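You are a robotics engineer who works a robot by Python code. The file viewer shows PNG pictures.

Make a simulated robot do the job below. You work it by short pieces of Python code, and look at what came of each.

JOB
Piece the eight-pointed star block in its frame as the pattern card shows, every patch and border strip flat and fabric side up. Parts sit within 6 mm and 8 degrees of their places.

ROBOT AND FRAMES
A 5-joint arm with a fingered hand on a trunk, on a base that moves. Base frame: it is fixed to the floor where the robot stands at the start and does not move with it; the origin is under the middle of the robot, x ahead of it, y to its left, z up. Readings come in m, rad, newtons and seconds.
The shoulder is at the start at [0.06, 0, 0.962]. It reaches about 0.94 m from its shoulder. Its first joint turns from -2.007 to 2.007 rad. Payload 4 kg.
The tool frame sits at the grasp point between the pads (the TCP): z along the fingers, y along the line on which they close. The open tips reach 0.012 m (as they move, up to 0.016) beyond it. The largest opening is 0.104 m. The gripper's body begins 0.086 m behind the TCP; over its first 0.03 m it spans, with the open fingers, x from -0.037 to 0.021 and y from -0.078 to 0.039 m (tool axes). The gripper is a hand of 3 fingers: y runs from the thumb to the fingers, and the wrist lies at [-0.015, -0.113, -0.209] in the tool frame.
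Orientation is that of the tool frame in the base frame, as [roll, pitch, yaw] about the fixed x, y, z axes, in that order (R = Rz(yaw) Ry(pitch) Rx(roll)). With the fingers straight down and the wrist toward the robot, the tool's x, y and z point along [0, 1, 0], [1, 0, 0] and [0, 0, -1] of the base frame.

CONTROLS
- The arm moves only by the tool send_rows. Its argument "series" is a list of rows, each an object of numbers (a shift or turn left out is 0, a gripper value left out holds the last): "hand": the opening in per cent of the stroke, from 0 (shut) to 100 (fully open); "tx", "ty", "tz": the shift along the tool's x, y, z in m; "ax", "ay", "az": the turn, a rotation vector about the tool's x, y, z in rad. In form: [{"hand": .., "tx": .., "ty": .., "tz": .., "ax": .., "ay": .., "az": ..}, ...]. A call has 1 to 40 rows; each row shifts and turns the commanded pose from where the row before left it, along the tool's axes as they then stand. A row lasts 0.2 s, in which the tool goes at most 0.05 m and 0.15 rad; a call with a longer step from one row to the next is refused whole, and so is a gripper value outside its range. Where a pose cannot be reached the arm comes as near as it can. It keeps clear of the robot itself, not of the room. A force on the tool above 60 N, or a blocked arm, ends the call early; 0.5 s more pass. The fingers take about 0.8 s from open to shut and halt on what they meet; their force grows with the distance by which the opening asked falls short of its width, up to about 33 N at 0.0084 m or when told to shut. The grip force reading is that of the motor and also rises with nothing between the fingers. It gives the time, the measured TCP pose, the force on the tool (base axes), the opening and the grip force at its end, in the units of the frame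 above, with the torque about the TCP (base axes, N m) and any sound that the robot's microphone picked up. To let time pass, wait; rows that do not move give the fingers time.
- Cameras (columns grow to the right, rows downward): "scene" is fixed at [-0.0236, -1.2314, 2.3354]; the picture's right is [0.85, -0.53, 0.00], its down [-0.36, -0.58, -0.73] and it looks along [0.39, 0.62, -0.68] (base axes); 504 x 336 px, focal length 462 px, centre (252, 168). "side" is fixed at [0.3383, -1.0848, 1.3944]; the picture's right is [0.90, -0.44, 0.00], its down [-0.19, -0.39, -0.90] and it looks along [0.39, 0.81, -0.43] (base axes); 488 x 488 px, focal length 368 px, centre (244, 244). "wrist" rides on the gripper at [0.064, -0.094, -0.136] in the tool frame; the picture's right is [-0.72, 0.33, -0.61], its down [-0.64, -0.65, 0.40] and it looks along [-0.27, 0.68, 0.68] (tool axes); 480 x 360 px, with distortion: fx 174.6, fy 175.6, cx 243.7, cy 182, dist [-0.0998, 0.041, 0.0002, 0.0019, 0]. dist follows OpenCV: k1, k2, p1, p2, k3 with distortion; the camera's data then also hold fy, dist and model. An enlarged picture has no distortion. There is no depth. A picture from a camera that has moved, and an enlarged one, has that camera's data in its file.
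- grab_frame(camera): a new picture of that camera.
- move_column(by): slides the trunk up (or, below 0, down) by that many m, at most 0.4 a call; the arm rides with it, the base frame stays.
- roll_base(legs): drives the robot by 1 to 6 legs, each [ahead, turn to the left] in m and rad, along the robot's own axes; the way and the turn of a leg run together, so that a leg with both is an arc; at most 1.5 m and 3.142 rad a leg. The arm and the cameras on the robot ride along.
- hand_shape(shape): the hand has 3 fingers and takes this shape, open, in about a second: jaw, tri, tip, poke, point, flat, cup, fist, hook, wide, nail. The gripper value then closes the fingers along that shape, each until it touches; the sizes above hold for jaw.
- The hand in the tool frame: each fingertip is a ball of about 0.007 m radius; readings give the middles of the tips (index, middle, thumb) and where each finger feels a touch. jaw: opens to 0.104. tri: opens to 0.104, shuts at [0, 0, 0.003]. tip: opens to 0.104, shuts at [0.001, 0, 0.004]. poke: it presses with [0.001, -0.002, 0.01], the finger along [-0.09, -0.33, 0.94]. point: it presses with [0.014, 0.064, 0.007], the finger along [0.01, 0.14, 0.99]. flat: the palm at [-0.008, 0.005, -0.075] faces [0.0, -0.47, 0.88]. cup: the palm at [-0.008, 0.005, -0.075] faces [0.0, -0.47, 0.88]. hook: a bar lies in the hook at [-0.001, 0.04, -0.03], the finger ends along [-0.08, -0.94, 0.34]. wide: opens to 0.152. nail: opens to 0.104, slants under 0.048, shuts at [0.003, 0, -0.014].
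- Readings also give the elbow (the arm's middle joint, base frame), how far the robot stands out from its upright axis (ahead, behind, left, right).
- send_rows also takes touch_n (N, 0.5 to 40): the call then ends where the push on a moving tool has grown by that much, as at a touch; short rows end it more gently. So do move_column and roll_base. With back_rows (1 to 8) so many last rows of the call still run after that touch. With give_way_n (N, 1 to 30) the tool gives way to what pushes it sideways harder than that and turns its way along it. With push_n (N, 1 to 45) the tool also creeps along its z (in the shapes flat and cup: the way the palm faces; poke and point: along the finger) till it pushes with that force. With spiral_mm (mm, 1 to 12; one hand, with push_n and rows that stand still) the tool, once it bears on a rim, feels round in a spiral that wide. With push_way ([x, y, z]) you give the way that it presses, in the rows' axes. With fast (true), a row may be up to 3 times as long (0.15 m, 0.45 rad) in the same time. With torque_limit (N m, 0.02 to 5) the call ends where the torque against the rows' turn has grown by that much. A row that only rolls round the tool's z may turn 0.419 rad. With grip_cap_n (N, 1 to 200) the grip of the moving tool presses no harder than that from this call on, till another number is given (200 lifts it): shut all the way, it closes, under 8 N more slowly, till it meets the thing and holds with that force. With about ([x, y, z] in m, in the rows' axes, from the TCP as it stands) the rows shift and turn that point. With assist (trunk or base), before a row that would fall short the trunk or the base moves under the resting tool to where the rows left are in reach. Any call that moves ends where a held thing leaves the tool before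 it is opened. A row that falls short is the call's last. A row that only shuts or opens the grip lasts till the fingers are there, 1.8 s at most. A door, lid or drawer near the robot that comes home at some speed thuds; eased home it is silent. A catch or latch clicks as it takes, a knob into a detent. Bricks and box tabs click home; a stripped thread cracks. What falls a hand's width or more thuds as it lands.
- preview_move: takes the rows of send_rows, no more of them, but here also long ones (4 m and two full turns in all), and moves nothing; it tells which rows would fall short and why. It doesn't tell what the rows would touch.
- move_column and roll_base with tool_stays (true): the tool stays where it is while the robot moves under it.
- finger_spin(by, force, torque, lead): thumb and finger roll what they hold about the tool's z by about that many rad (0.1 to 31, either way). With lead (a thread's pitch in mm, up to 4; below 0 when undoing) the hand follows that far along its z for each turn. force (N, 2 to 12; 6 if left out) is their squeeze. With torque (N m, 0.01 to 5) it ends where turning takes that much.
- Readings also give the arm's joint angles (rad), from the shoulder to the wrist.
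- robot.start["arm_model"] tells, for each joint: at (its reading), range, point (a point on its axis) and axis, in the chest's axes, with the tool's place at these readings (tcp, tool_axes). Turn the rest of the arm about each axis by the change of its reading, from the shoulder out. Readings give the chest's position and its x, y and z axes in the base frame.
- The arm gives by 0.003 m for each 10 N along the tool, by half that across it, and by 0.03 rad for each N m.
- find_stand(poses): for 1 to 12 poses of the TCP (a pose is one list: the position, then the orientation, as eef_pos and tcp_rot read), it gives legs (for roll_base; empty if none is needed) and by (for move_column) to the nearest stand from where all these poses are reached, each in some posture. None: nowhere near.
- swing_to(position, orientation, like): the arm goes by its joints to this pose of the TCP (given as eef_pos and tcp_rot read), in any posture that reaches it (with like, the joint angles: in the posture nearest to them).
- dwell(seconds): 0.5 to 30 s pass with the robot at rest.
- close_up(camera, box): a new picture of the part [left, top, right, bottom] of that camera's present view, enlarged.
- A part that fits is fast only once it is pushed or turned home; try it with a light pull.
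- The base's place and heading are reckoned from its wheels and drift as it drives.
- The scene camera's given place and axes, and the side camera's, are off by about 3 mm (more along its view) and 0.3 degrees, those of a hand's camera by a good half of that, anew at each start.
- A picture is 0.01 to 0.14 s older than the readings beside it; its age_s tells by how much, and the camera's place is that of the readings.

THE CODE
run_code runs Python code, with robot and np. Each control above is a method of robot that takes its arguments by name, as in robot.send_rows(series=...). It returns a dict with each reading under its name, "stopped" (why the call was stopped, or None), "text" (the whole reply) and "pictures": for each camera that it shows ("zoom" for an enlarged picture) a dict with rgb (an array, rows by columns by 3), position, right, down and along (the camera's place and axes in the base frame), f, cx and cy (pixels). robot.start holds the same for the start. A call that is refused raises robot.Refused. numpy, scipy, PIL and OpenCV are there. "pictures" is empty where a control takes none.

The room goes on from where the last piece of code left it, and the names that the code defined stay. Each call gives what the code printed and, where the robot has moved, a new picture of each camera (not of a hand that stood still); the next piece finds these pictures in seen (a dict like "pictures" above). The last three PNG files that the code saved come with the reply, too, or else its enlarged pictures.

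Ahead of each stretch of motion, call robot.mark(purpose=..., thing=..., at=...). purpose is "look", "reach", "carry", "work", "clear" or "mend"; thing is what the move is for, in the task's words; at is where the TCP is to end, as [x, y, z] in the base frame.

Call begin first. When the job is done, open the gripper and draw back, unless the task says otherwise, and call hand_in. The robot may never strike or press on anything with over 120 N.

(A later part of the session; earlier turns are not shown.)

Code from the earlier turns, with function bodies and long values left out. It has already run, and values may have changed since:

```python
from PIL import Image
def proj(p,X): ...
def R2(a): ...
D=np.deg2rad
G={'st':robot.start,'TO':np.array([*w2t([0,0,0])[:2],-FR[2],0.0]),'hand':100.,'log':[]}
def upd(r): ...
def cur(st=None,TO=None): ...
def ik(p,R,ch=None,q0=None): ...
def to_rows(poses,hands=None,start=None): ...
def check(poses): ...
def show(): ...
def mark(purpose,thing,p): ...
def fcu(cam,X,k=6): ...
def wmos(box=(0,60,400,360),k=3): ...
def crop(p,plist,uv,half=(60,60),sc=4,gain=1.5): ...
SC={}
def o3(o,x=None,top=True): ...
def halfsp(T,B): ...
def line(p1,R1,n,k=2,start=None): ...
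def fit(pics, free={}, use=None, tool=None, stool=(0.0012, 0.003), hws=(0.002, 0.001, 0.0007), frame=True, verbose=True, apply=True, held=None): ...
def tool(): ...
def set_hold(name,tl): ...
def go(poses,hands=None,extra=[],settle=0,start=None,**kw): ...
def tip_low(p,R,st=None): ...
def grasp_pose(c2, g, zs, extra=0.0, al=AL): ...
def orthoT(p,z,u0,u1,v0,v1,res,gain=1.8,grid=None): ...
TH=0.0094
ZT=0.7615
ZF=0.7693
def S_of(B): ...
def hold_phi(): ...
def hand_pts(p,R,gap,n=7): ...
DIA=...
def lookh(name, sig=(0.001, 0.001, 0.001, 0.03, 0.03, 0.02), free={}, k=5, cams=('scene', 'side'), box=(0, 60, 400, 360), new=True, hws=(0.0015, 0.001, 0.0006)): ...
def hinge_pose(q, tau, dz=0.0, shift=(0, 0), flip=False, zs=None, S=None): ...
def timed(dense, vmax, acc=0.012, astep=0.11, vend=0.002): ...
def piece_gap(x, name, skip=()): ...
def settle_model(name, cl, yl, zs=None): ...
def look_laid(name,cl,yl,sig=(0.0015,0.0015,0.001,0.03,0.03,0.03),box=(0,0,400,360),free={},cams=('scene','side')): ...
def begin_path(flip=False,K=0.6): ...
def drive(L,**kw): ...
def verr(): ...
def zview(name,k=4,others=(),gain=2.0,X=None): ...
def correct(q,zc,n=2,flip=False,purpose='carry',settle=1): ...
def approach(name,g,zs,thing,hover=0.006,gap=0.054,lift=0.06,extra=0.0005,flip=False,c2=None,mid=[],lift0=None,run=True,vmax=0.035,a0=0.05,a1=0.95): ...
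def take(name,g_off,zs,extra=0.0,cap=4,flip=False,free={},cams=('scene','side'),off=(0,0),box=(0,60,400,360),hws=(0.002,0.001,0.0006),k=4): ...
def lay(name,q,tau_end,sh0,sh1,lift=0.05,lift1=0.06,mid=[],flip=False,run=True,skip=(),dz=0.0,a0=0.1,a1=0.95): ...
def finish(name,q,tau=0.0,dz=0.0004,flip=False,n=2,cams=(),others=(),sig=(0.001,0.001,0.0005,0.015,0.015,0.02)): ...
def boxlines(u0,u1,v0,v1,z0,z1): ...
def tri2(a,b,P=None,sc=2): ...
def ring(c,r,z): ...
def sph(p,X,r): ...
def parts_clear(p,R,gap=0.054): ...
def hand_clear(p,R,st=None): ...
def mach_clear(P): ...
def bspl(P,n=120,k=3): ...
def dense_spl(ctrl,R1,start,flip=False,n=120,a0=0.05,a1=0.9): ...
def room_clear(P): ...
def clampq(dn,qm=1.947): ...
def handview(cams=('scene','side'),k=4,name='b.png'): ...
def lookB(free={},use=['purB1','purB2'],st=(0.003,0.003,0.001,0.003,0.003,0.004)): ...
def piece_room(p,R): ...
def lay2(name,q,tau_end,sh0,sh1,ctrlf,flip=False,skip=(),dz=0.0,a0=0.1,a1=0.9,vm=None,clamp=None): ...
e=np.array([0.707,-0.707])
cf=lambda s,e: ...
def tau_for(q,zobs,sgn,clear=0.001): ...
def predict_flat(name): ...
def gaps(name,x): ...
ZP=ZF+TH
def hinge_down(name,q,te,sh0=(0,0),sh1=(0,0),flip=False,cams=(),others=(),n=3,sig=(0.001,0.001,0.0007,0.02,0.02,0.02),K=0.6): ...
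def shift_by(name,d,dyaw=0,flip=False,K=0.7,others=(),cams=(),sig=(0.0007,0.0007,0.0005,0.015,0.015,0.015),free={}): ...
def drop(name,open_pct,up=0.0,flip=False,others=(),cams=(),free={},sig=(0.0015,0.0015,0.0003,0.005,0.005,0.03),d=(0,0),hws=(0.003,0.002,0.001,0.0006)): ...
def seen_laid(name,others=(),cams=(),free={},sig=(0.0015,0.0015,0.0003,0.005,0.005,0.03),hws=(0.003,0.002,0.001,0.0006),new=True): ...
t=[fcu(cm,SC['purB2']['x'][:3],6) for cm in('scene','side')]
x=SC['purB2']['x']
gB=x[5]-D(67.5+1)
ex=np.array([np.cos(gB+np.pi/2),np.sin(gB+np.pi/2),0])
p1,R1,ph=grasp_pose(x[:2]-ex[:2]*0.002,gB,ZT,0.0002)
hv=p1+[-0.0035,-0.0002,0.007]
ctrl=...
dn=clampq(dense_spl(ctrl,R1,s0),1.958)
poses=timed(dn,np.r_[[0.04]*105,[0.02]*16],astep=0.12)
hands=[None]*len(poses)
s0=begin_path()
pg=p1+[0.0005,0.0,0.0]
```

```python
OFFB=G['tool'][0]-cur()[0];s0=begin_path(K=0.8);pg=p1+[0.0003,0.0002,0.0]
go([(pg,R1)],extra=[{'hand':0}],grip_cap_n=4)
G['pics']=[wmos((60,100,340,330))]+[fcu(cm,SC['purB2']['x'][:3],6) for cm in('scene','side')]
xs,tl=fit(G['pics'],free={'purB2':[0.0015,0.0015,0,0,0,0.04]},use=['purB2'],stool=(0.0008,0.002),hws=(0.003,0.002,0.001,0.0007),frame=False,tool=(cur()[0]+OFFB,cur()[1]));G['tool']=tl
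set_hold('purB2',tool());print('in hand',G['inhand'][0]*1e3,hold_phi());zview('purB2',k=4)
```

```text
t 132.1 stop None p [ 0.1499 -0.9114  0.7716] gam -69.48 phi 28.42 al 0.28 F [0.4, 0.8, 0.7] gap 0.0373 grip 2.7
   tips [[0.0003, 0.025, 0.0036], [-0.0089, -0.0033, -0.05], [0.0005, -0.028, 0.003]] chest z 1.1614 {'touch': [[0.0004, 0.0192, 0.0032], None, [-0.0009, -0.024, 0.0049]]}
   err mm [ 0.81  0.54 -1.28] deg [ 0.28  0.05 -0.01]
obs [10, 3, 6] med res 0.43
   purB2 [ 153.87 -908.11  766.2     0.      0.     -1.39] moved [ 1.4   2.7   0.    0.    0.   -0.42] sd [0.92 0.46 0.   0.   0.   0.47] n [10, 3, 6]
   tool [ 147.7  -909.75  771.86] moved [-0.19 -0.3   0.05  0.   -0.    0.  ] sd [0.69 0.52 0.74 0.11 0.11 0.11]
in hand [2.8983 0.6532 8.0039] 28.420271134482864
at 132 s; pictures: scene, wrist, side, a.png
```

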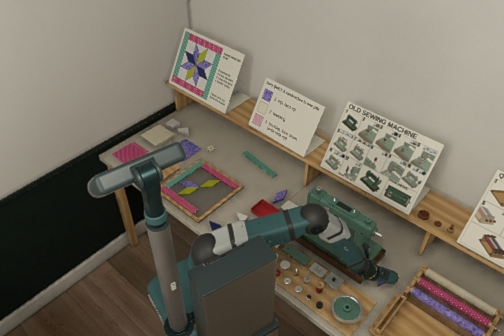

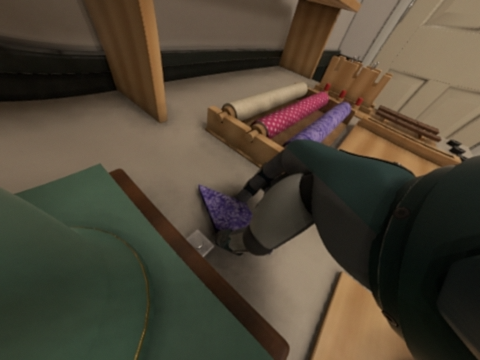

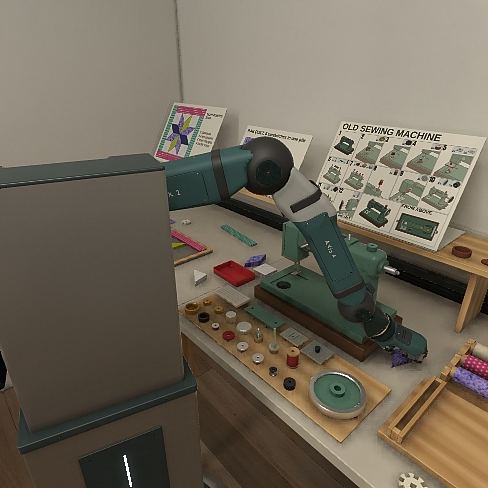

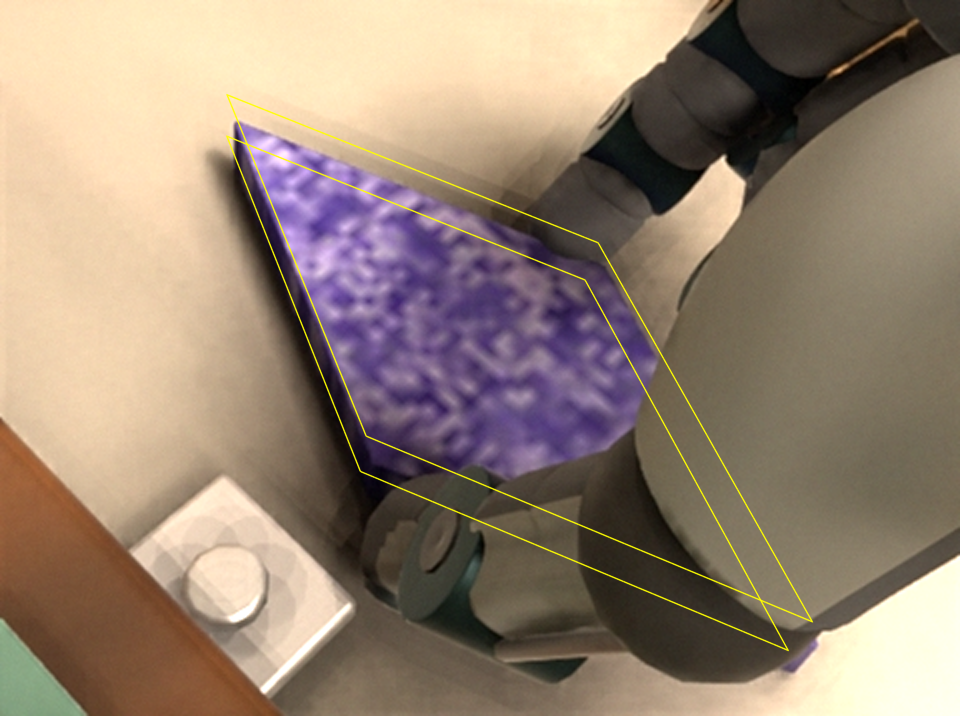

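```python
G['held']=None;tl=tool();SC['purB2']['x'][:2]+=tl[1][:2,1]*-0.003
xs,tl=fit(G['pics'],free={'purB2':[0.002,0.002,0.0003,0.01,0.01,0.04]},use=['purB2'],stool=(0.0008,0.002),hws=(0.003,0.002,0.001,0.0007),frame=False,tool=tl);G['tool']=tl
set_hold('purB2',tool());print('in hand',G['inhand'][0]*1e3,hold_phi(),tip_low(*tl));zview('purB2',k=4);handview(k=6)
```

```text
obs [11, 3, 7] med res 0.22
   purB2 [ 150.33 -906.31  766.05    0.06   -0.2    -1.29] moved [-2.49 -1.01 -0.15  0.06 -0.2   0.1 ] sd [0.92 0.47 0.27 0.54 0.45 0.42] n [11, 3, 7]
   tool [ 147.95 -909.93  772.13] moved [ 0.25 -0.18  0.27  0.   -0.    0.  ] sd [0.7  0.53 0.75 0.11 0.11 0.11]
in hand [ 0.1796 -2.5233  7.0175] 28.221698471912116 (np.float64(0.7619809213055367), np.float64(0.7619668809733399))
at 132 s; pictures: a.png, b.png
```

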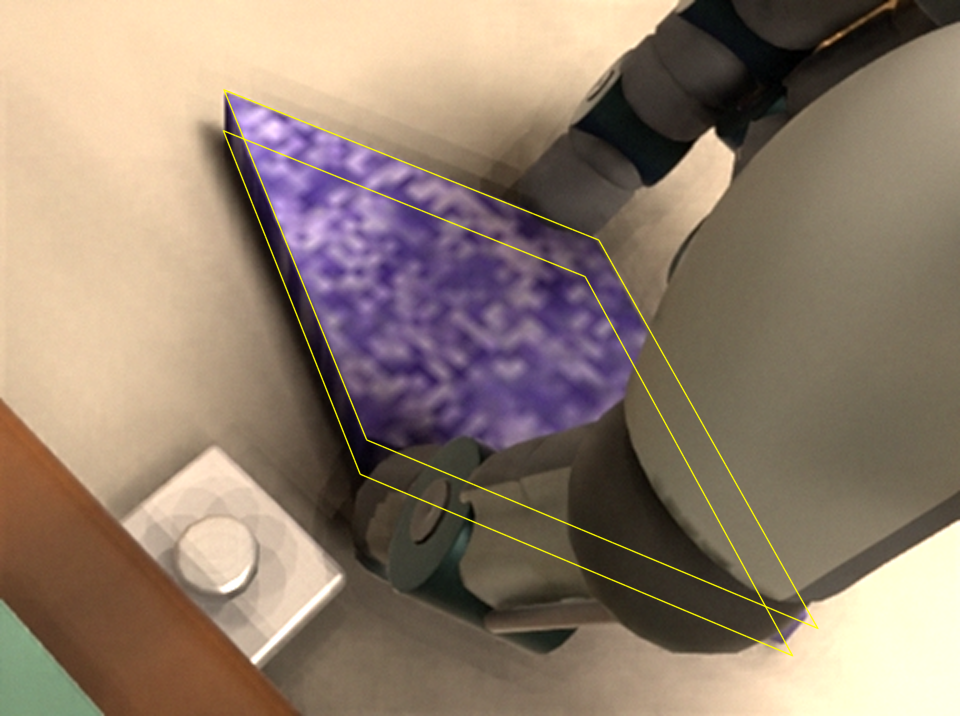

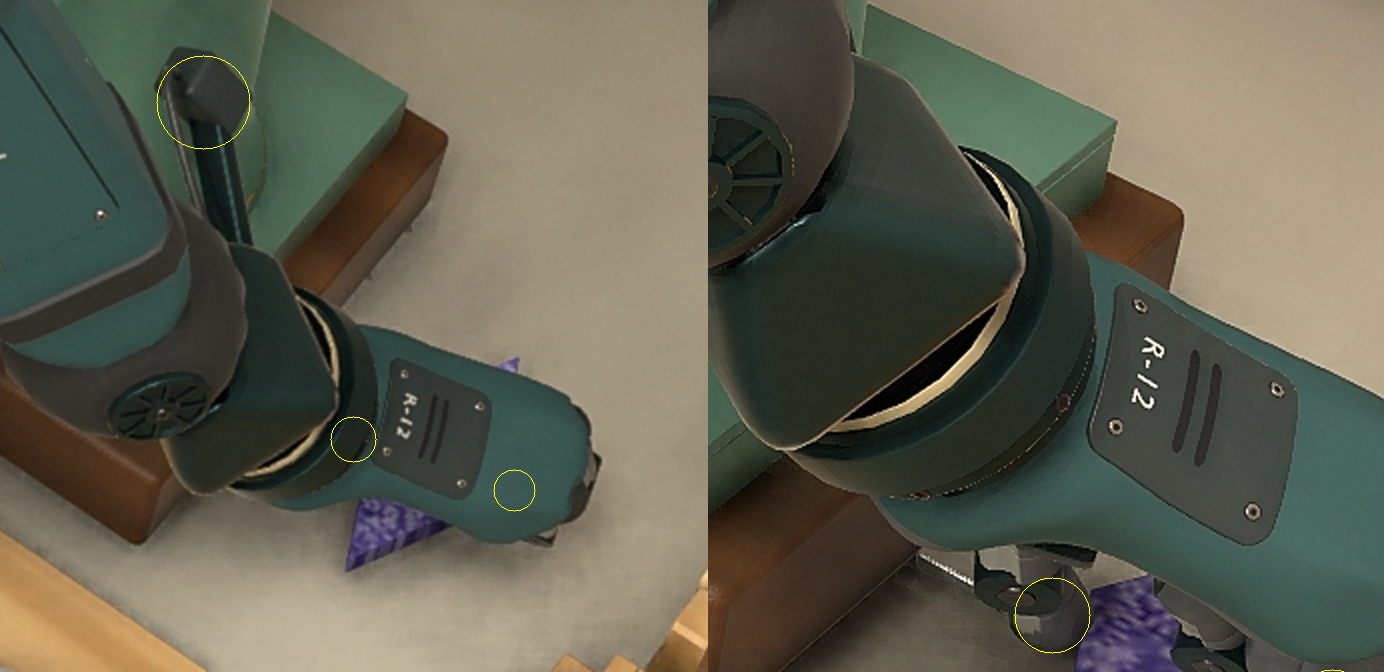

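```python
q=DIA[-67.5]+[0,0,np.pi];print(gaps('purB2',np.r_[q[:2],ZF+TH/2,0,0,q[2]]))
n_=np.array([-0.707,-0.707]);sh=e*0.009+n_*0.006
cf=lambda s,e:[s+[-0.001,0.0,0.018],s+[-0.028,0.014,0.068],[0.08,-0.865,0.895],[0.015,-0.76,0.90],[0.0,-0.55,0.895],[0.01,-0.3,0.89],e+[0,-0.05,0.07],e+[0,0,0.035]]
poses=lay2('purB2',q,D(35),sh,sh,cf,vm=(16,0.02),clamp=1.958,dz=0.004)
mark('carry',G['thing'],hinge_pose(q,D(-12))[0]);go(poses,settle=1)
lookh('purB2',sig=(0.0015,0.0015,0.0015,0.04,0.04,0.02),box=(0,0,400,360),cams=('scene','side'),hws=(0.003,0.002,0.001,0.0006));verr();zview('purB2',others=['green1','green2','purB1'])
```

```text
{'green1': 1.08, 'green2': 3.34, 'purB1': 1.12}
tilt -26.6 gap on the way (np.float64(0.006956198180036098), 'green1') on the arc (np.float64(0.0070438467509596), 'purB1') room 0.0108
n 31 bad [] q_end [ 0.5004  1.0451  1.5504 -0.0999  0.0303] wrist dist 0.299 0.565
clear [0.0026 0.0298 0.0394 0.0712 0.0098 0.0138] tips end [0.7962 0.7959]
t 138.7 stop None p [ 0.017  -0.0579  0.8022] gam 44.50 phi 0.97 al 0.03 F [0.5, 0.7, 0.1] gap 0.0369 grip 3.2
   tips [[0.0003, 0.025, 0.0036], [-0.0087, -0.0031, -0.0541], [0.0015, -0.0265, 0.0033]] chest z 1.1615 {'touch': [[0.0, 0.02, 0.0042], None, [0.0011, -0.0221, 0.0031]]}
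   err mm [-3.18 -2.69 -4.57] deg [-0.08 -0.03  0.32]
obs [341, 0, 0] med res 0.27
   purB2 [ 14.68 -59.31 796.35 -11.17  23.84 112.06] moved [ 0.32  0.2   0.28 -0.97 -1.3  -0.76] sd [0.74 0.71 1.23 1.41 1.33 0.88] n [10, 0, 0]
   tool [ 16.39 -57.96 803.08] moved [ 0. -0. -0.  0.  0.  0.] sd [0.04 0.04 0.06 0.01 0.02 0.01]
   reading-vision [ 0.59  0.05 -0.88] in hand [ 0.11 -2.15  6.74] change [-0.07  0.37 -0.28] [-1.34  0.84  0.41] hold_phi 27.4 
   tips low [0.7924 0.792 ] piece low [0.7706 0.788  0.8136 0.7963]
   vision-aim [-3.77 -2.74 -3.7 ] [-0.07  0.14  0.33]
at 139 s; pictures: scene, wrist, side, b.png, a.png
```

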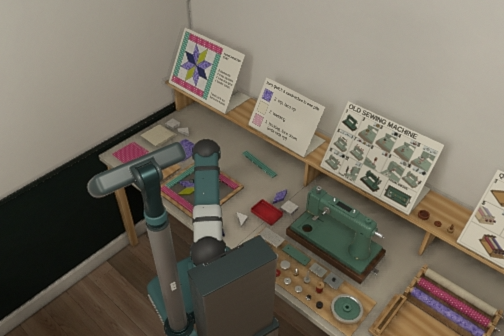

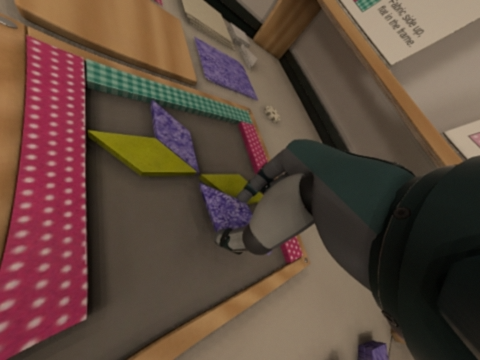

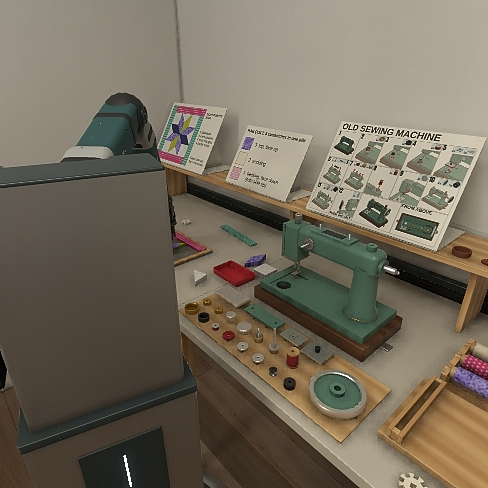

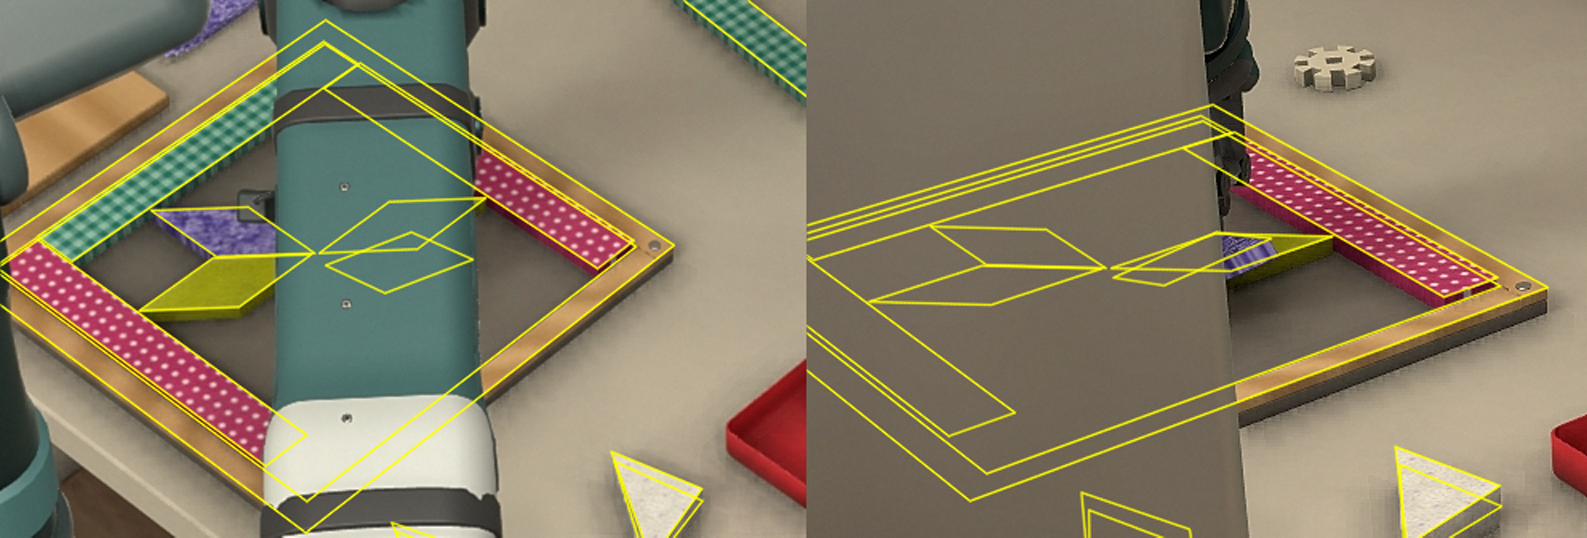

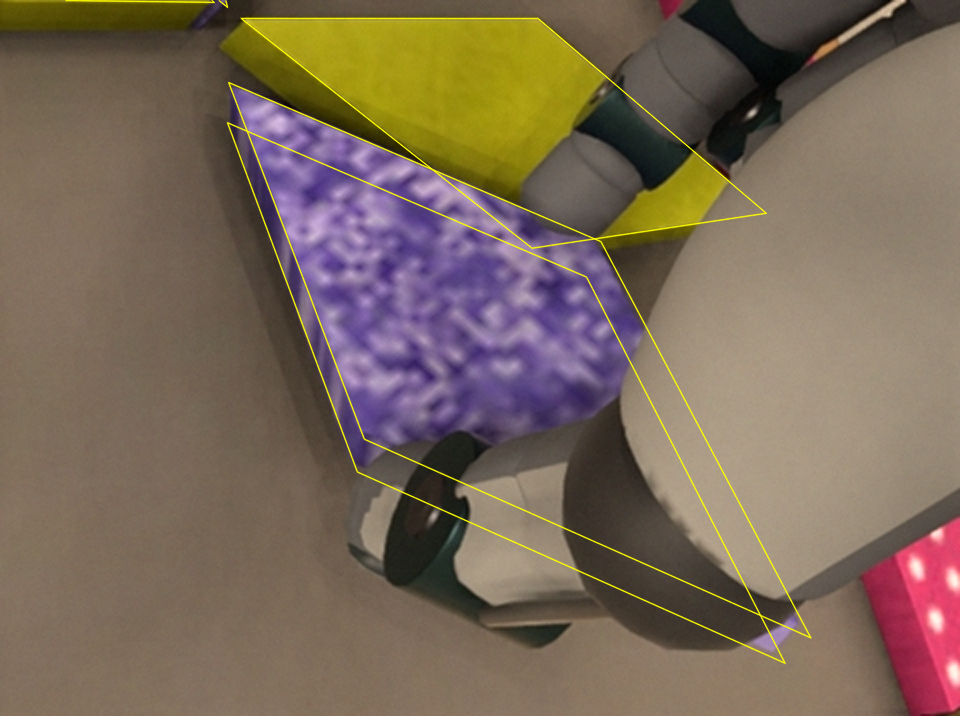

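```python
q=DIA[-67.5]+[0,0,np.pi];q[:2]+=n_*0.0003+e*0.0003
te=tau_for(q,(ZP,ZF),-1,0.0013);print(np.rad2deg(te))
xf=predict_flat('purB2');sh0=xf[:2]-q[:2];print(sh0*1e3)
G['aim']=None
hinge_down('purB2',q,te,sh0,(0,0),others=['green1','green2','purB1'],cams=('side',))
```

```text
-11.826384093156188
[ -1.2377 -12.3093]
move [  5.52   8.46 -12.48]
t 139.9 stop None p [ 0.0237 -0.0475  0.7913] gam 45.13 phi 0.52 al 0.09 F [0.2, 0.5, 0.3] gap 0.0382 grip 3.4
   tips [[0.0003, 0.025, 0.0036], [-0.0087, -0.0031, -0.0541], [0.0007, -0.0284, 0.0033]] chest z 1.1614 {'touch': [[0.0004, 0.02, 0.0034], None, [-0.0001, -0.022, 0.0036]]}
   err mm [1.83 2.   0.7 ] deg [-0.13 -0.    0.09]
tilt now -12.8
obs [314, 0] med res 0.27
   purB2 [ 21.2  -48.92 784.96  -5.    11.83 112.54] moved [-0.21  0.33  0.02 -0.02 -0.02  0.22] sd [0.41 0.46 0.62 0.94 0.95 0.66] n [11, 0]
   tool [ 23.61 -48.3  791.53] moved [ 0.   -0.   -0.01  0.    0.    0.  ] sd [0.05 0.05 0.06 0.02 0.02 0.02]
   reading-vision [ 0.12  0.8  -0.23] in hand [ 1.18 -2.12  6.59] change [ 0.39  0.08 -0.02] [-0.03  0.   -0.22] hold_phi 13.6 
   tips low [0.7809 0.7804] piece low [0.7694 0.7785 0.7913 0.7823]
   vision-aim [1.7  1.2  0.93] [0.03 0.21 0.08]
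   would lie at [ 22.83 -50.51 112.54] target [ 21.13 -51.84 112.51] {'green1': -0.73, 'green2': 4.59, 'purB1': 2.63}
at 140 s; pictures: scene, wrist, side, b.png, a.png
```

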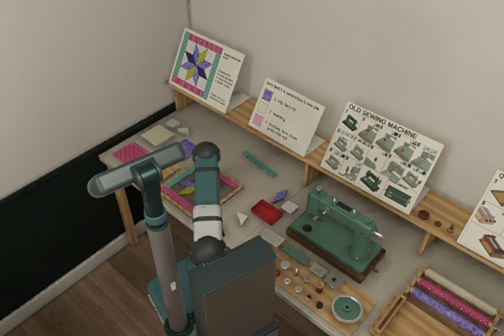

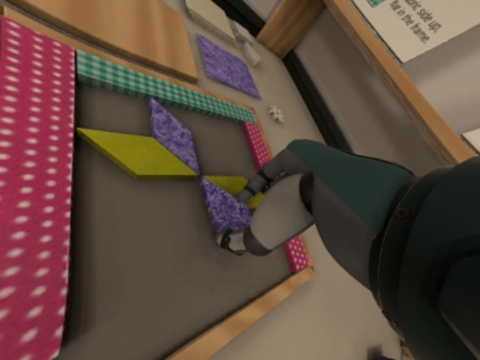

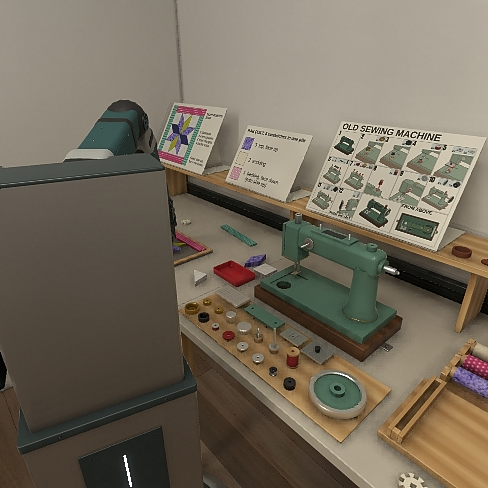

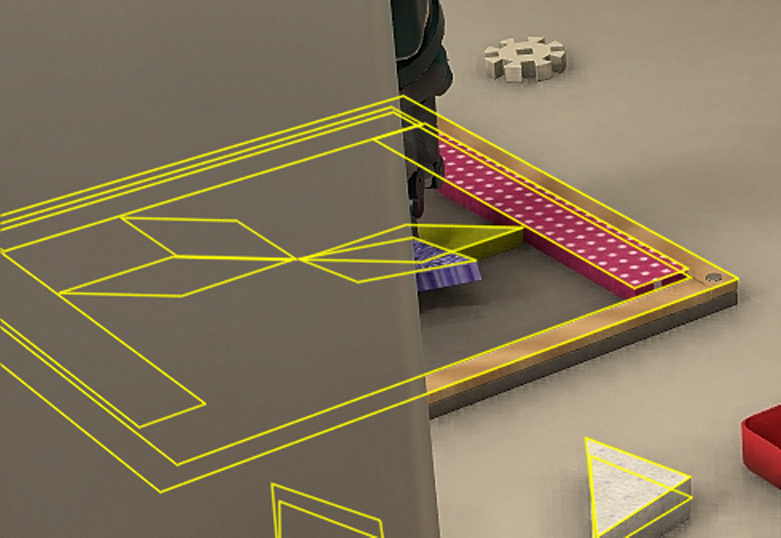

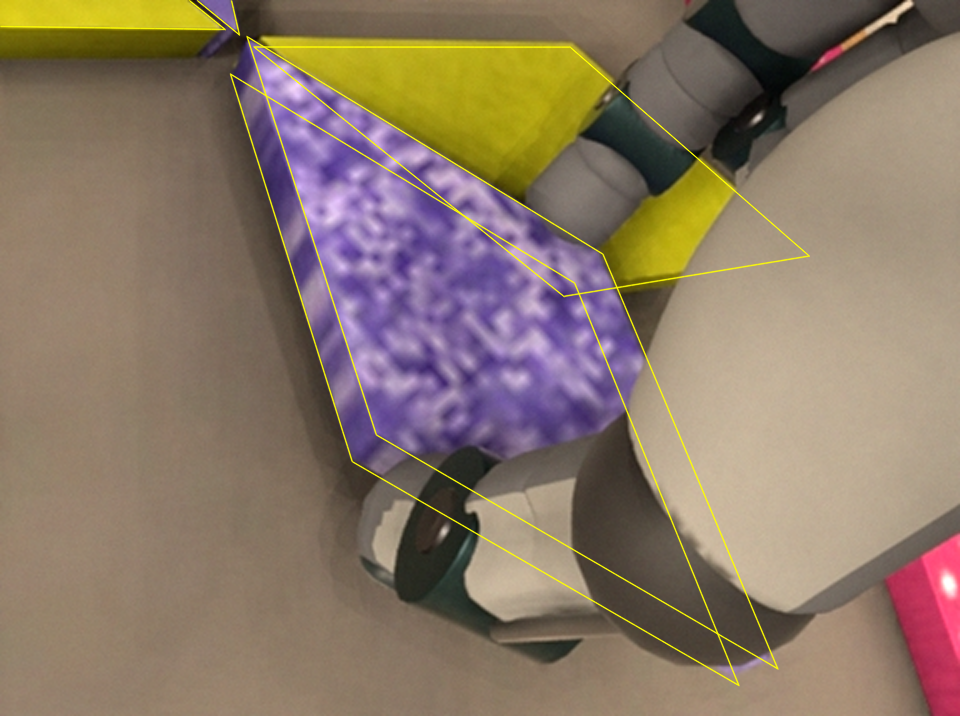

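```python
lookh('purB2',sig=(0.0007,0.0007,0.0004,0.02,0.02,0.02),new=False,free={'green1':[0.0015,0.0015,0,0,0,0.03]},hws=(0.002,0.0012,0.0007))
xf=predict_flat('purB2');print(xf[[0,1,5]]*[1e3,1e3,57.3],gaps('purB2',xf),gaps('green1',SC['green1']['x']));zview('purB2',others=['green1','green2','purB1'],k=5,X=np.array([0.025,-0.02,0.779]))
```

```text
obs [314, 0] med res 0.26
   purB2 [ 21.2  -48.88 784.97  -5.02  11.81 112.59] moved [ 0.    0.03  0.   -0.02 -0.02  0.05] sd [0.3  0.38 0.37 0.94 0.92 0.66] n [11, 0]
   green1 [ 51.03 -20.47 774.     0.     0.   -22.91] moved [ 0.01  0.97  0.    0.    0.   -0.72] sd [1.5  0.23 0.   0.   0.   0.49] n [4, 0]
   tool [ 23.61 -48.29 791.54] moved [ 0.    0.01 -0.    0.    0.    0.  ] sd [0.05 0.05 0.06 0.02 0.02 0.02]
   reading-vision [ 0.12  0.79 -0.24] in hand [ 1.2  -2.1   6.58] change [ 0.02  0.01 -0.01] [-0.02  0.01 -0.05] hold_phi 13.6 
   tips low [0.7809 0.7804] piece low [0.7694 0.7785 0.7913 0.7823]
[ 22.8264 -50.4743 112.5873] {'green1': 0.16, 'green2': 4.54, 'purB1': 2.59} {'pink1': 2.09, 'green2': 2.12, 'purB1': 2.03, 'purB2': 0.21}
at 140 s; pictures: b.png, a.png
```

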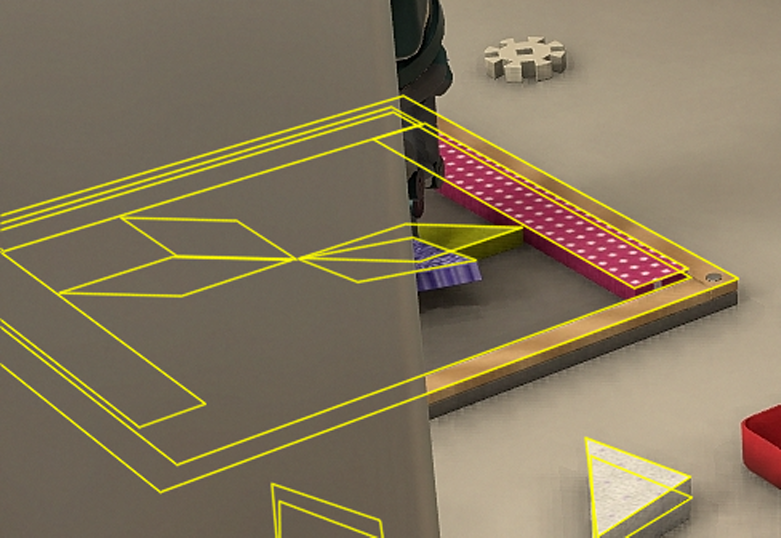

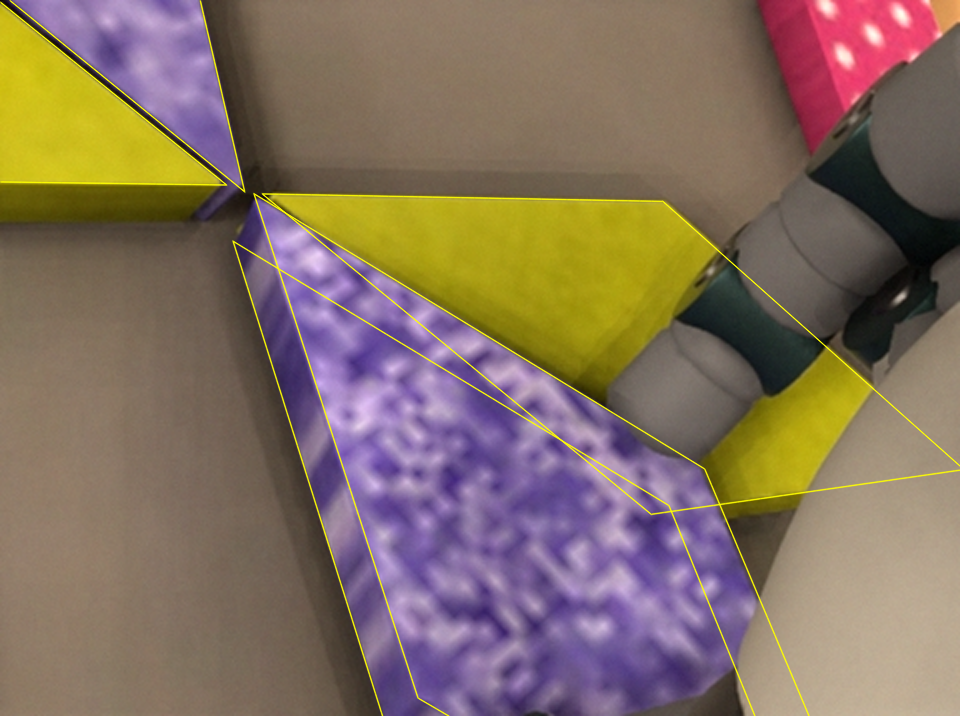

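```python
shift_by('purB2',[-0.0011,-0.0003,-0.0009],K=0.85,others=['green1','green2','purB1'],free={'green1':[0.0005,0.0003,0,0,0,0.008]})
```

```text
move [-0.86 -0.12 -0.76]
t 140.4 stop None p [ 0.0239 -0.0478  0.7903] gam 45.70 phi 0.23 al -0.09 F [0.0, -0.3, 0.0] gap 0.0382 grip 2.6
   tips [[0.0003, 0.025, 0.0036], [-0.0087, -0.0031, -0.0541], [0.0007, -0.0284, 0.0033]] chest z 1.1614 {'touch': [[0.0007, 0.0199, 0.004], None, [0.0, -0.0226, 0.0033]]}
   err mm [ 1.37  0.84 -0.34] deg [-0.18 -0.31  0.59]
tilt now -12.5
obs [319] med res 0.27
   purB2 [ 20.63 -49.44 784.6   -4.93  11.41 112.82] moved [ 0.1   0.05  0.04 -0.15 -0.1  -0.25] sd [0.32 0.37 0.45 0.76 0.72 0.54] n [11]
   green1 [ 51.03 -20.46 774.     0.     0.   -22.94] moved [ 0.    0.01  0.    0.    0.   -0.03] sd [0.5  0.16 0.   0.   0.   0.32] n [4]
   tool [ 22.93 -48.88 791.11] moved [ 0. -0.  0.  0.  0.  0.] sd [0.05 0.05 0.06 0.02 0.02 0.02]
   reading-vision [ 0.93  1.12 -0.81] in hand [ 1.21 -2.    6.53] change [-0.03  0.1  -0.04] [-0.18  0.04  0.23] hold_phi 12.8 
   tips low [0.7805 0.78  ] piece low [0.7694 0.7781 0.7906 0.7819]
   vision-aim [ 0.44 -0.29  0.48] [-0.21 -0.02  0.53]
   would lie at [ 22.19 -50.94 112.82] {'green1': 0.92, 'green2': 3.69, 'purB1': 1.75}
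at 140 s; pictures: scene, wrist, side, a.png
```

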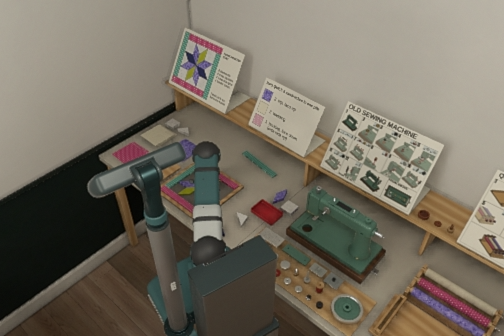

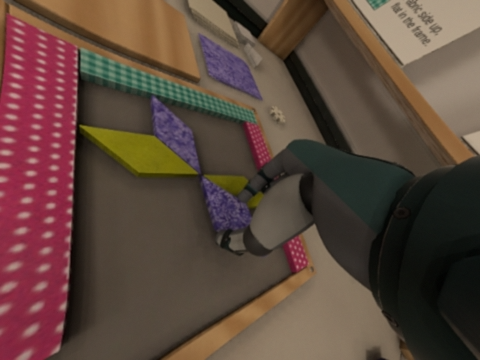

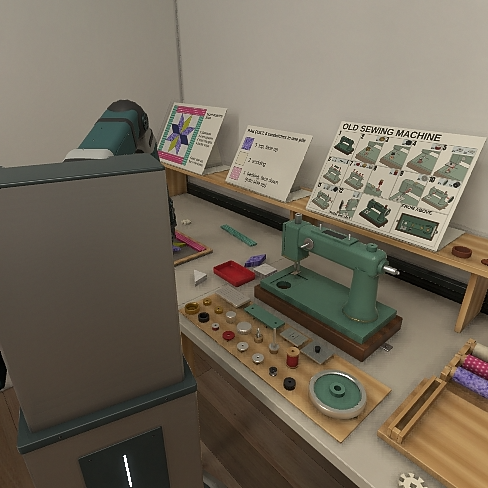

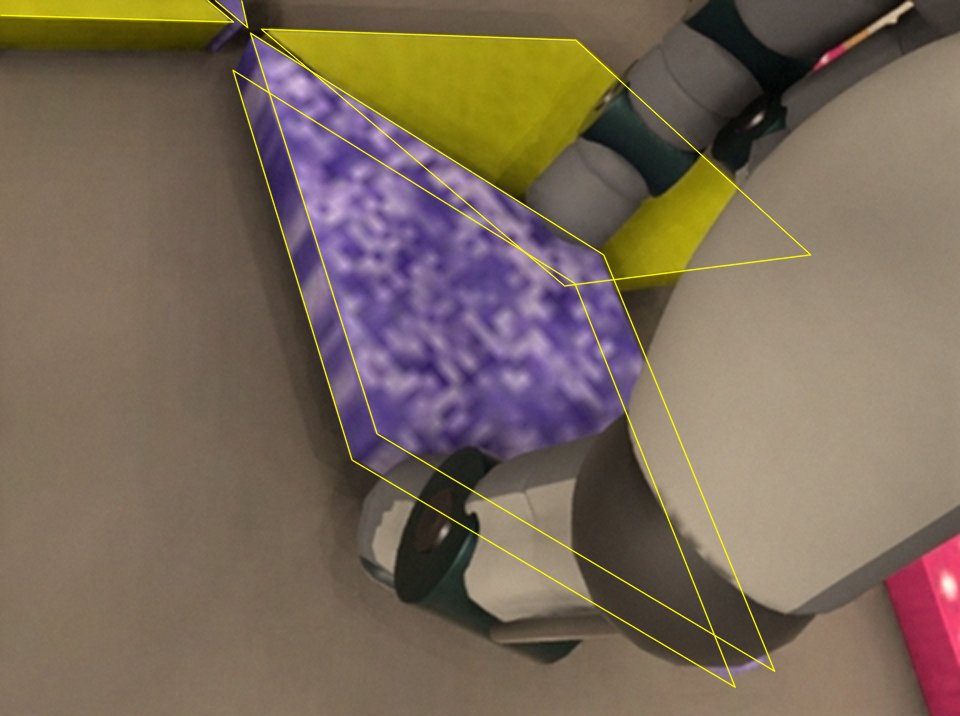

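```python
drop('purB2',46,others=['green1','green2','purB1'],cams=('side',),free={'green1':[0.0005,0.0003,0,0,0,0.008]})
```

```text
t 141.7 stop None p [ 0.024  -0.0478  0.7903] gam 45.70 phi 0.23 al -0.09 F [0.2, 0.0, -0.3] gap 0.0473 grip 0.0
   tips [[0.0001, 0.0299, 0.0043], [-0.0095, -0.0041, -0.0477], [0.0, -0.0324, 0.0034]] chest z 1.1614 {}
obs [321, 0] med res 0.29
   purB2 [ 22.07 -50.65 774.    -0.01   0.01 112.98] moved [-0.11  0.29  0.   -0.01  0.01  0.16] sd [0.27 0.31 0.3  0.28 0.28 0.43] n [12, 0]
   green1 [ 51.43 -20.42 774.     0.     0.   -22.91] moved [0.4  0.05 0.   0.   0.   0.02] sd [0.29 0.13 0.   0.   0.   0.27] n [10, 0]
   tool [ 23.   -48.96 791.07] moved [ 0.01 -0.    0.01 -0.    0.    0.  ] sd [0.05 0.05 0.06 0.02 0.02 0.02]
   gaps {'green1': 1.09, 'green2': 3.43, 'purB1': 1.5}
at 142 s; pictures: scene, wrist, side, b.png, a.png
```

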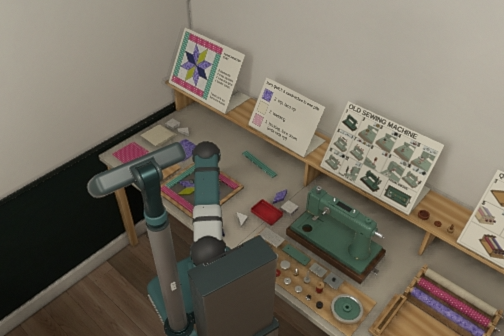

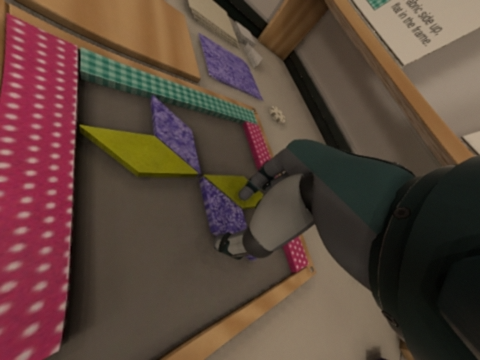

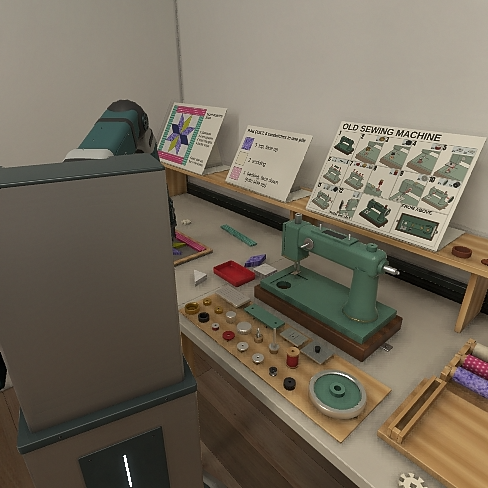

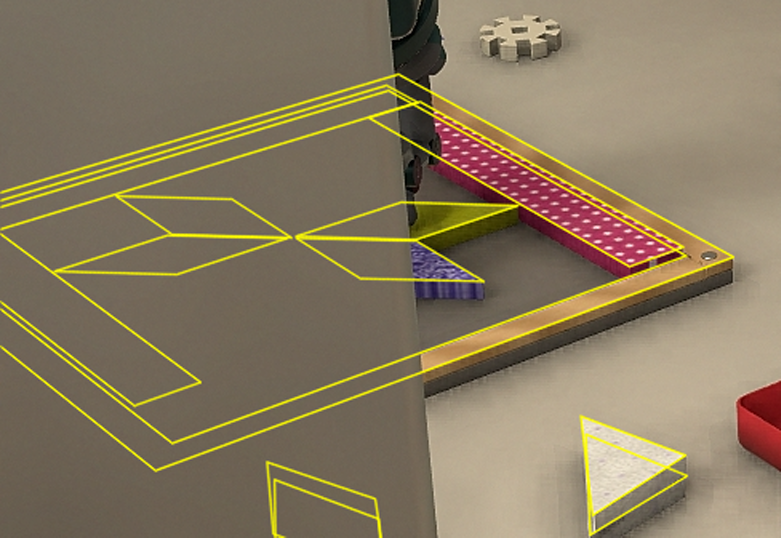

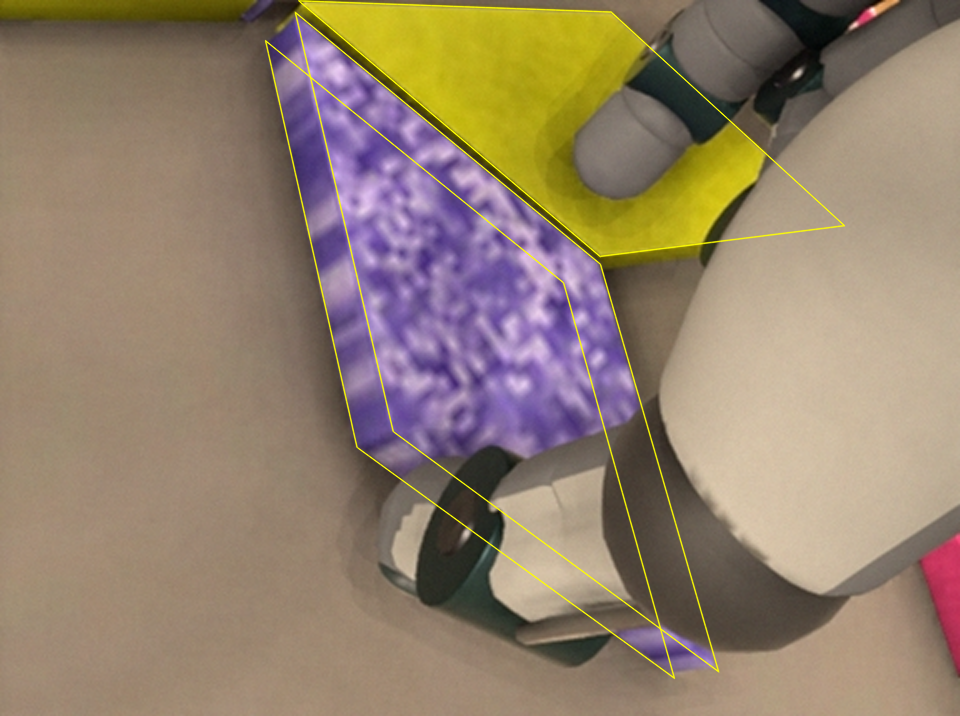

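```python
X=np.array([0.14,-0.35,0.775]);t=[fcu('scene',X,6),fcu('side',X,6)];cams_=G['cams']
for z_ in (0.7785,):
    ims=[orthoT(p,z_,0.04,0.27,-0.48,-0.25,0.00035,gain=1.4,grid=0.02) for p in t]
Image.fromarray(np.hstack(ims)).save('a.png')
print(tri2((0,0),(0,0),t,1)[1])
fit(t,free={k:[0.002,0.002,0,0,0,0.03] for k in('sqA1','sqA2','purA1','purA2')})
X=SC['triA1']['x'][:3];t2=[fcu('scene',X,6),fcu('side',X,6)];fit(t2,free={k:[0.002,0.002,0,0,0,0.03] for k in('triA1','triA2')})
Image.fromarray(np.hstack([crop(p,[o3(SC['triA1']),o3(SC['triA2'],top=False)],proj(p,X)[0],half=(80,70),sc=4,gain=1.3) for p in t2])).save('b.png');G['cams']=cams_
```

```text
[0.018165853659146337, 0.01816585365914654]
obs [0, 54] med res 0.10
   sqA1 [ 185.02 -396.84  775.6     0.      0.      0.34] moved [ 0.1   0.13  0.    0.    0.   -0.06] sd [0.21 0.19 0.   0.   0.   0.53] n [0, 19]
   sqA2 [ 185.75 -399.41  766.2     0.      0.     -0.6 ] moved [-0.42 -2.31  0.    0.    0.    1.09] sd [0.53 0.32 0.   0.   0.   1.02] n [0, 5]
   purA1 [ 212.57 -320.1   775.6     0.      0.      1.21] moved [ 0.22  0.11  0.    0.    0.   -0.07] sd [0.46 0.18 0.   0.   0.   0.36] n [0, 22]
   purA2 [ 211.75 -319.81  766.2     0.      0.     -0.93] moved [-0.4  -0.53  0.    0.    0.    0.27] sd [0.79 0.3  0.   0.   0.   0.72] n [0, 8]
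obs [0, 20] med res 0.25
   triA1 [  -7.29 -279.34  775.6     0.      0.    -31.23] moved [0.09 0.33 0.   0.   0.   0.13] sd [0.24 0.29 0.   0.   0.   0.6 ] n [0, 12]
   triA2 [  -5.93 -279.44  766.2     0.      0.    -33.15] moved [1.23 0.1  0.   0.   0.   0.32] sd [0.49 0.29 0.   0.   0.   0.71] n [0, 8]
at 142 s; pictures: a.png, b.png
```

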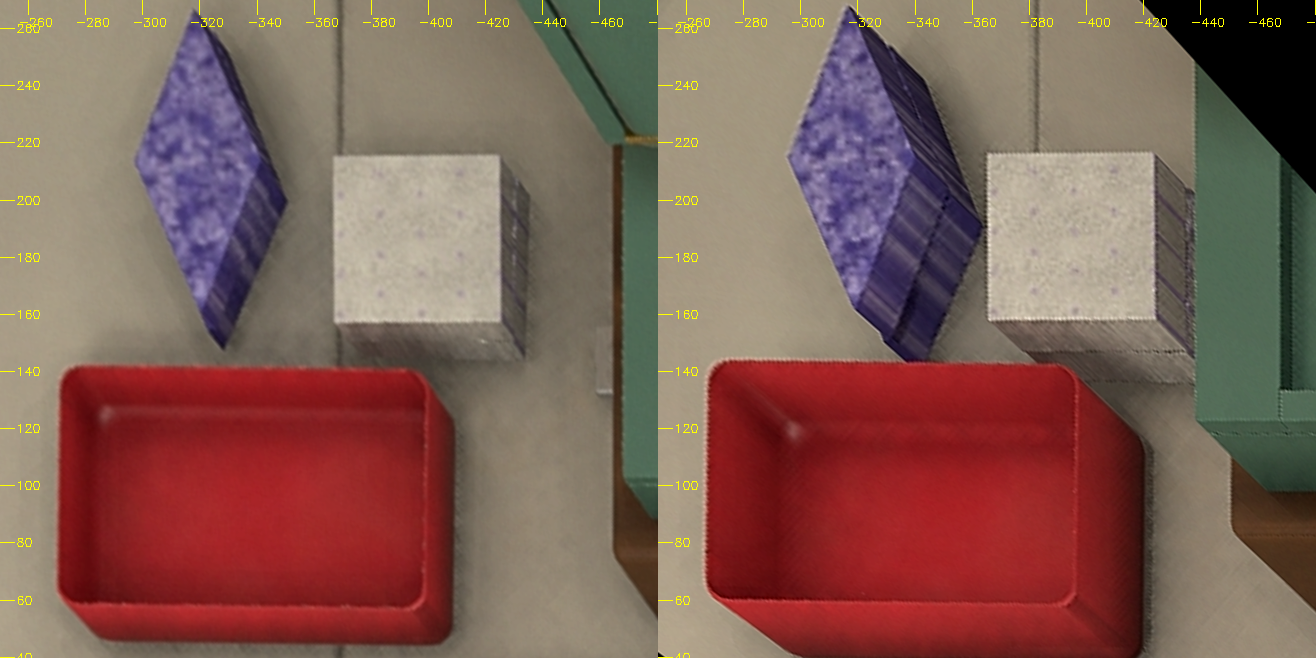

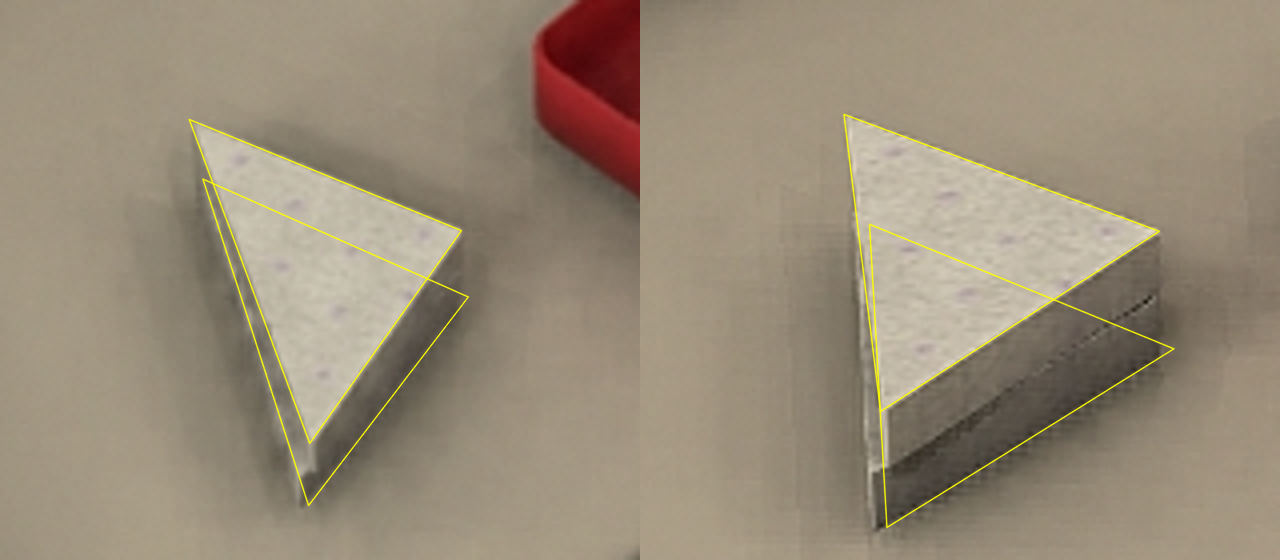

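```python
SC['sqA2']['x'][[0,1,5]]=[0.1862,-0.3971,D(-1.7)];SC['triA2']['x'][[0,1,5]]=[-0.0072,-0.2796,D(-33.5)];SC['purA2']['x'][[0,1,5]]=[0.2122,-0.3193,D(-1.2)]
TRAY=(0.055,0.1395,-0.401,-0.273,0.7,0.783)
def tray_d(P):
    d2=np.hypot(P[...,0]-np.clip(P[...,0],0.063,0.1315),P[...,1]-np.clip(P[...,1],-0.393,-0.281))-0.008;dz=P[...,2]-0.783
    return np.where((d2>0)&(dz>0),np.hypot(d2,dz),np.maximum(d2,dz))
def tray_clear(p,R,gap):
    P,r=hand_pts(p,R,gap,n=10);return (tray_d(P)-r).min()
def others_clear(p,R,gap,skip=()):
    P,r=hand_pts(p,R,gap,n=8);best=(1,None)
    for k,o in SC.items():
        if k in skip or np.linalg.norm(o['x'][:2]-p[:2])>0.25: continue
        N,d_=halfsp(o3(o),o3(o,top=False));s=((P@N.T-d_).max(1)-r).min()
        if s<best[0]: best=(round(float(s),4),k)
    return best
TRI_P=(np.array([0.00194,0.0033]),D(22.5));TRI_M=(np.array([0.00194,-0.0033]),D(-22.5))
def spec_pose(x,spec,zs,extra=0.0): return grasp_pose(x[:2]+R2(x[5])@spec[0],x[5]+spec[1],zs,extra)
for k,zs in(('triA1',ZT+TH),('triA2',ZT)):
    p,R,ph=spec_pose(SC[k]['x'],TRI_P,zs);print(k,np.rad2deg(ph),ik(p,R),parts_clear(p,R,0.045),tray_clear(p,R,0.045),others_clear(p,R,0.045,('triA1','triA2')))
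    P,r=hand_pts(p,R,0.045,5);print('   low',np.round((P[:,2]-r).reshape(-1,5).min(1)-zs,4))
xq=np.array([-0.088,0.0003,ZF+TH/2,0,0,0]);p,R,ph=spec_pose(xq,TRI_P,ZP);print(np.rad2deg(ph),ik(p,R),gaps('triA1',xq))
for k,zs,off in(('sqA1',ZT+TH,-0.008),('sqA2',ZT,-0.013)):
    p,R,ph=spec_pose(SC[k]['x'],(np.array([0.002,off]),0),zs);print(k,np.rad2deg(ph),ik(p,R)[2:],parts_clear(p,R,0.067),tray_clear(p,R,0.067))
for xq,g in(([0.0726,-0.0716],0),([-0.072,0.072],90)):
    p,R,ph=grasp_pose(np.array(xq),D(g),ZP);print(xq,np.rad2deg(ph),ik(p,R));P,r=hand_pts(p,R,0.055,5);print('   low',np.round((P[:,2]-r).reshape(-1,5).min(1)-ZP,4))
```

```text
triA1 32.026066574549915 (array([ 0.8348,  1.0175,  2.2089, -0.9119,  0.8047]), (np.float64(4.4519793800624664e-05), 1.5985554309397872e-05), np.float64(0.3790891034183602), True) [0.0464 0.0472 0.0191 0.0613 0.1267 0.0643] 0.014326363842652762 (0.0377, 'purA2')
   low [-0.0009  0.0136  0.0402 -0.0007  0.0104  0.0336  0.0547  0.0781  0.0219  0.0209  0.0256  0.1097]
triA2 34.98476811900513 (array([ 0.8373,  1.0692,  2.1961, -0.9812,  0.8605]), (np.float64(4.4069133644490624e-05), 1.565229701360045e-05), np.float64(0.38282956258366607), True) [0.0404 0.0392 0.0051 0.0452 0.1161 0.0509] 0.012689123281417074 (0.0377, 'purA2')
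   low [-0.0009  0.013   0.0386 -0.0007  0.0099  0.0324  0.0518  0.0734  0.0204  0.0194  0.0238  0.1056]
28.152729413012565 (array([ 0.3437,  1.0729,  1.7381, -0.4591,  0.7267]), (np.float64(5.572796644462187e-05), 0.00010675346976601546), np.float64(0.5052419647793757), True) {'pink2': 0.88, 'green2': 0.95}
sqA1 6.735388236423562 (np.float64(0.5271704101948662), True) [0.0579 0.0594 0.0283 0.0153 0.0939 0.0818] -0.00034888525653789006
sqA2 7.861853681098774 (np.float64(0.5291306763713716), True) [0.0507 0.0506 0.0231 0.0101 0.0865 0.076 ] 0.0013897017490070544
[0.0726, -0.0716] 38.2466145227793 (array([ 0.6081,  1.1608,  1.6151, -0.5273,  0.9187]), (np.float64(5.007063573497776e-05), 5.0152784544599076e-05), np.float64(0.5338694258985967), True)
   low [-0.0009  0.0123  0.0368 -0.0007  0.0094  0.0311  0.0484  0.0679  0.0187  0.0177  0.0218  0.1008]
[-0.072, 0.072] -24.881848733828143 (array([ 0.2342,  1.1648,  1.3905, -0.1744, -0.6567]), (np.float64(7.689642826620264e-05), 0.00013127026518604287), np.float64(0.580883684088017), True)
   low [-0.0012  0.0144  0.0426 -0.0006  0.0114  0.0334  0.0651  0.1009  0.0336  0.0326  0.0397  0.0887]
at 142 s; pictures: none, as the robot has not moved
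```

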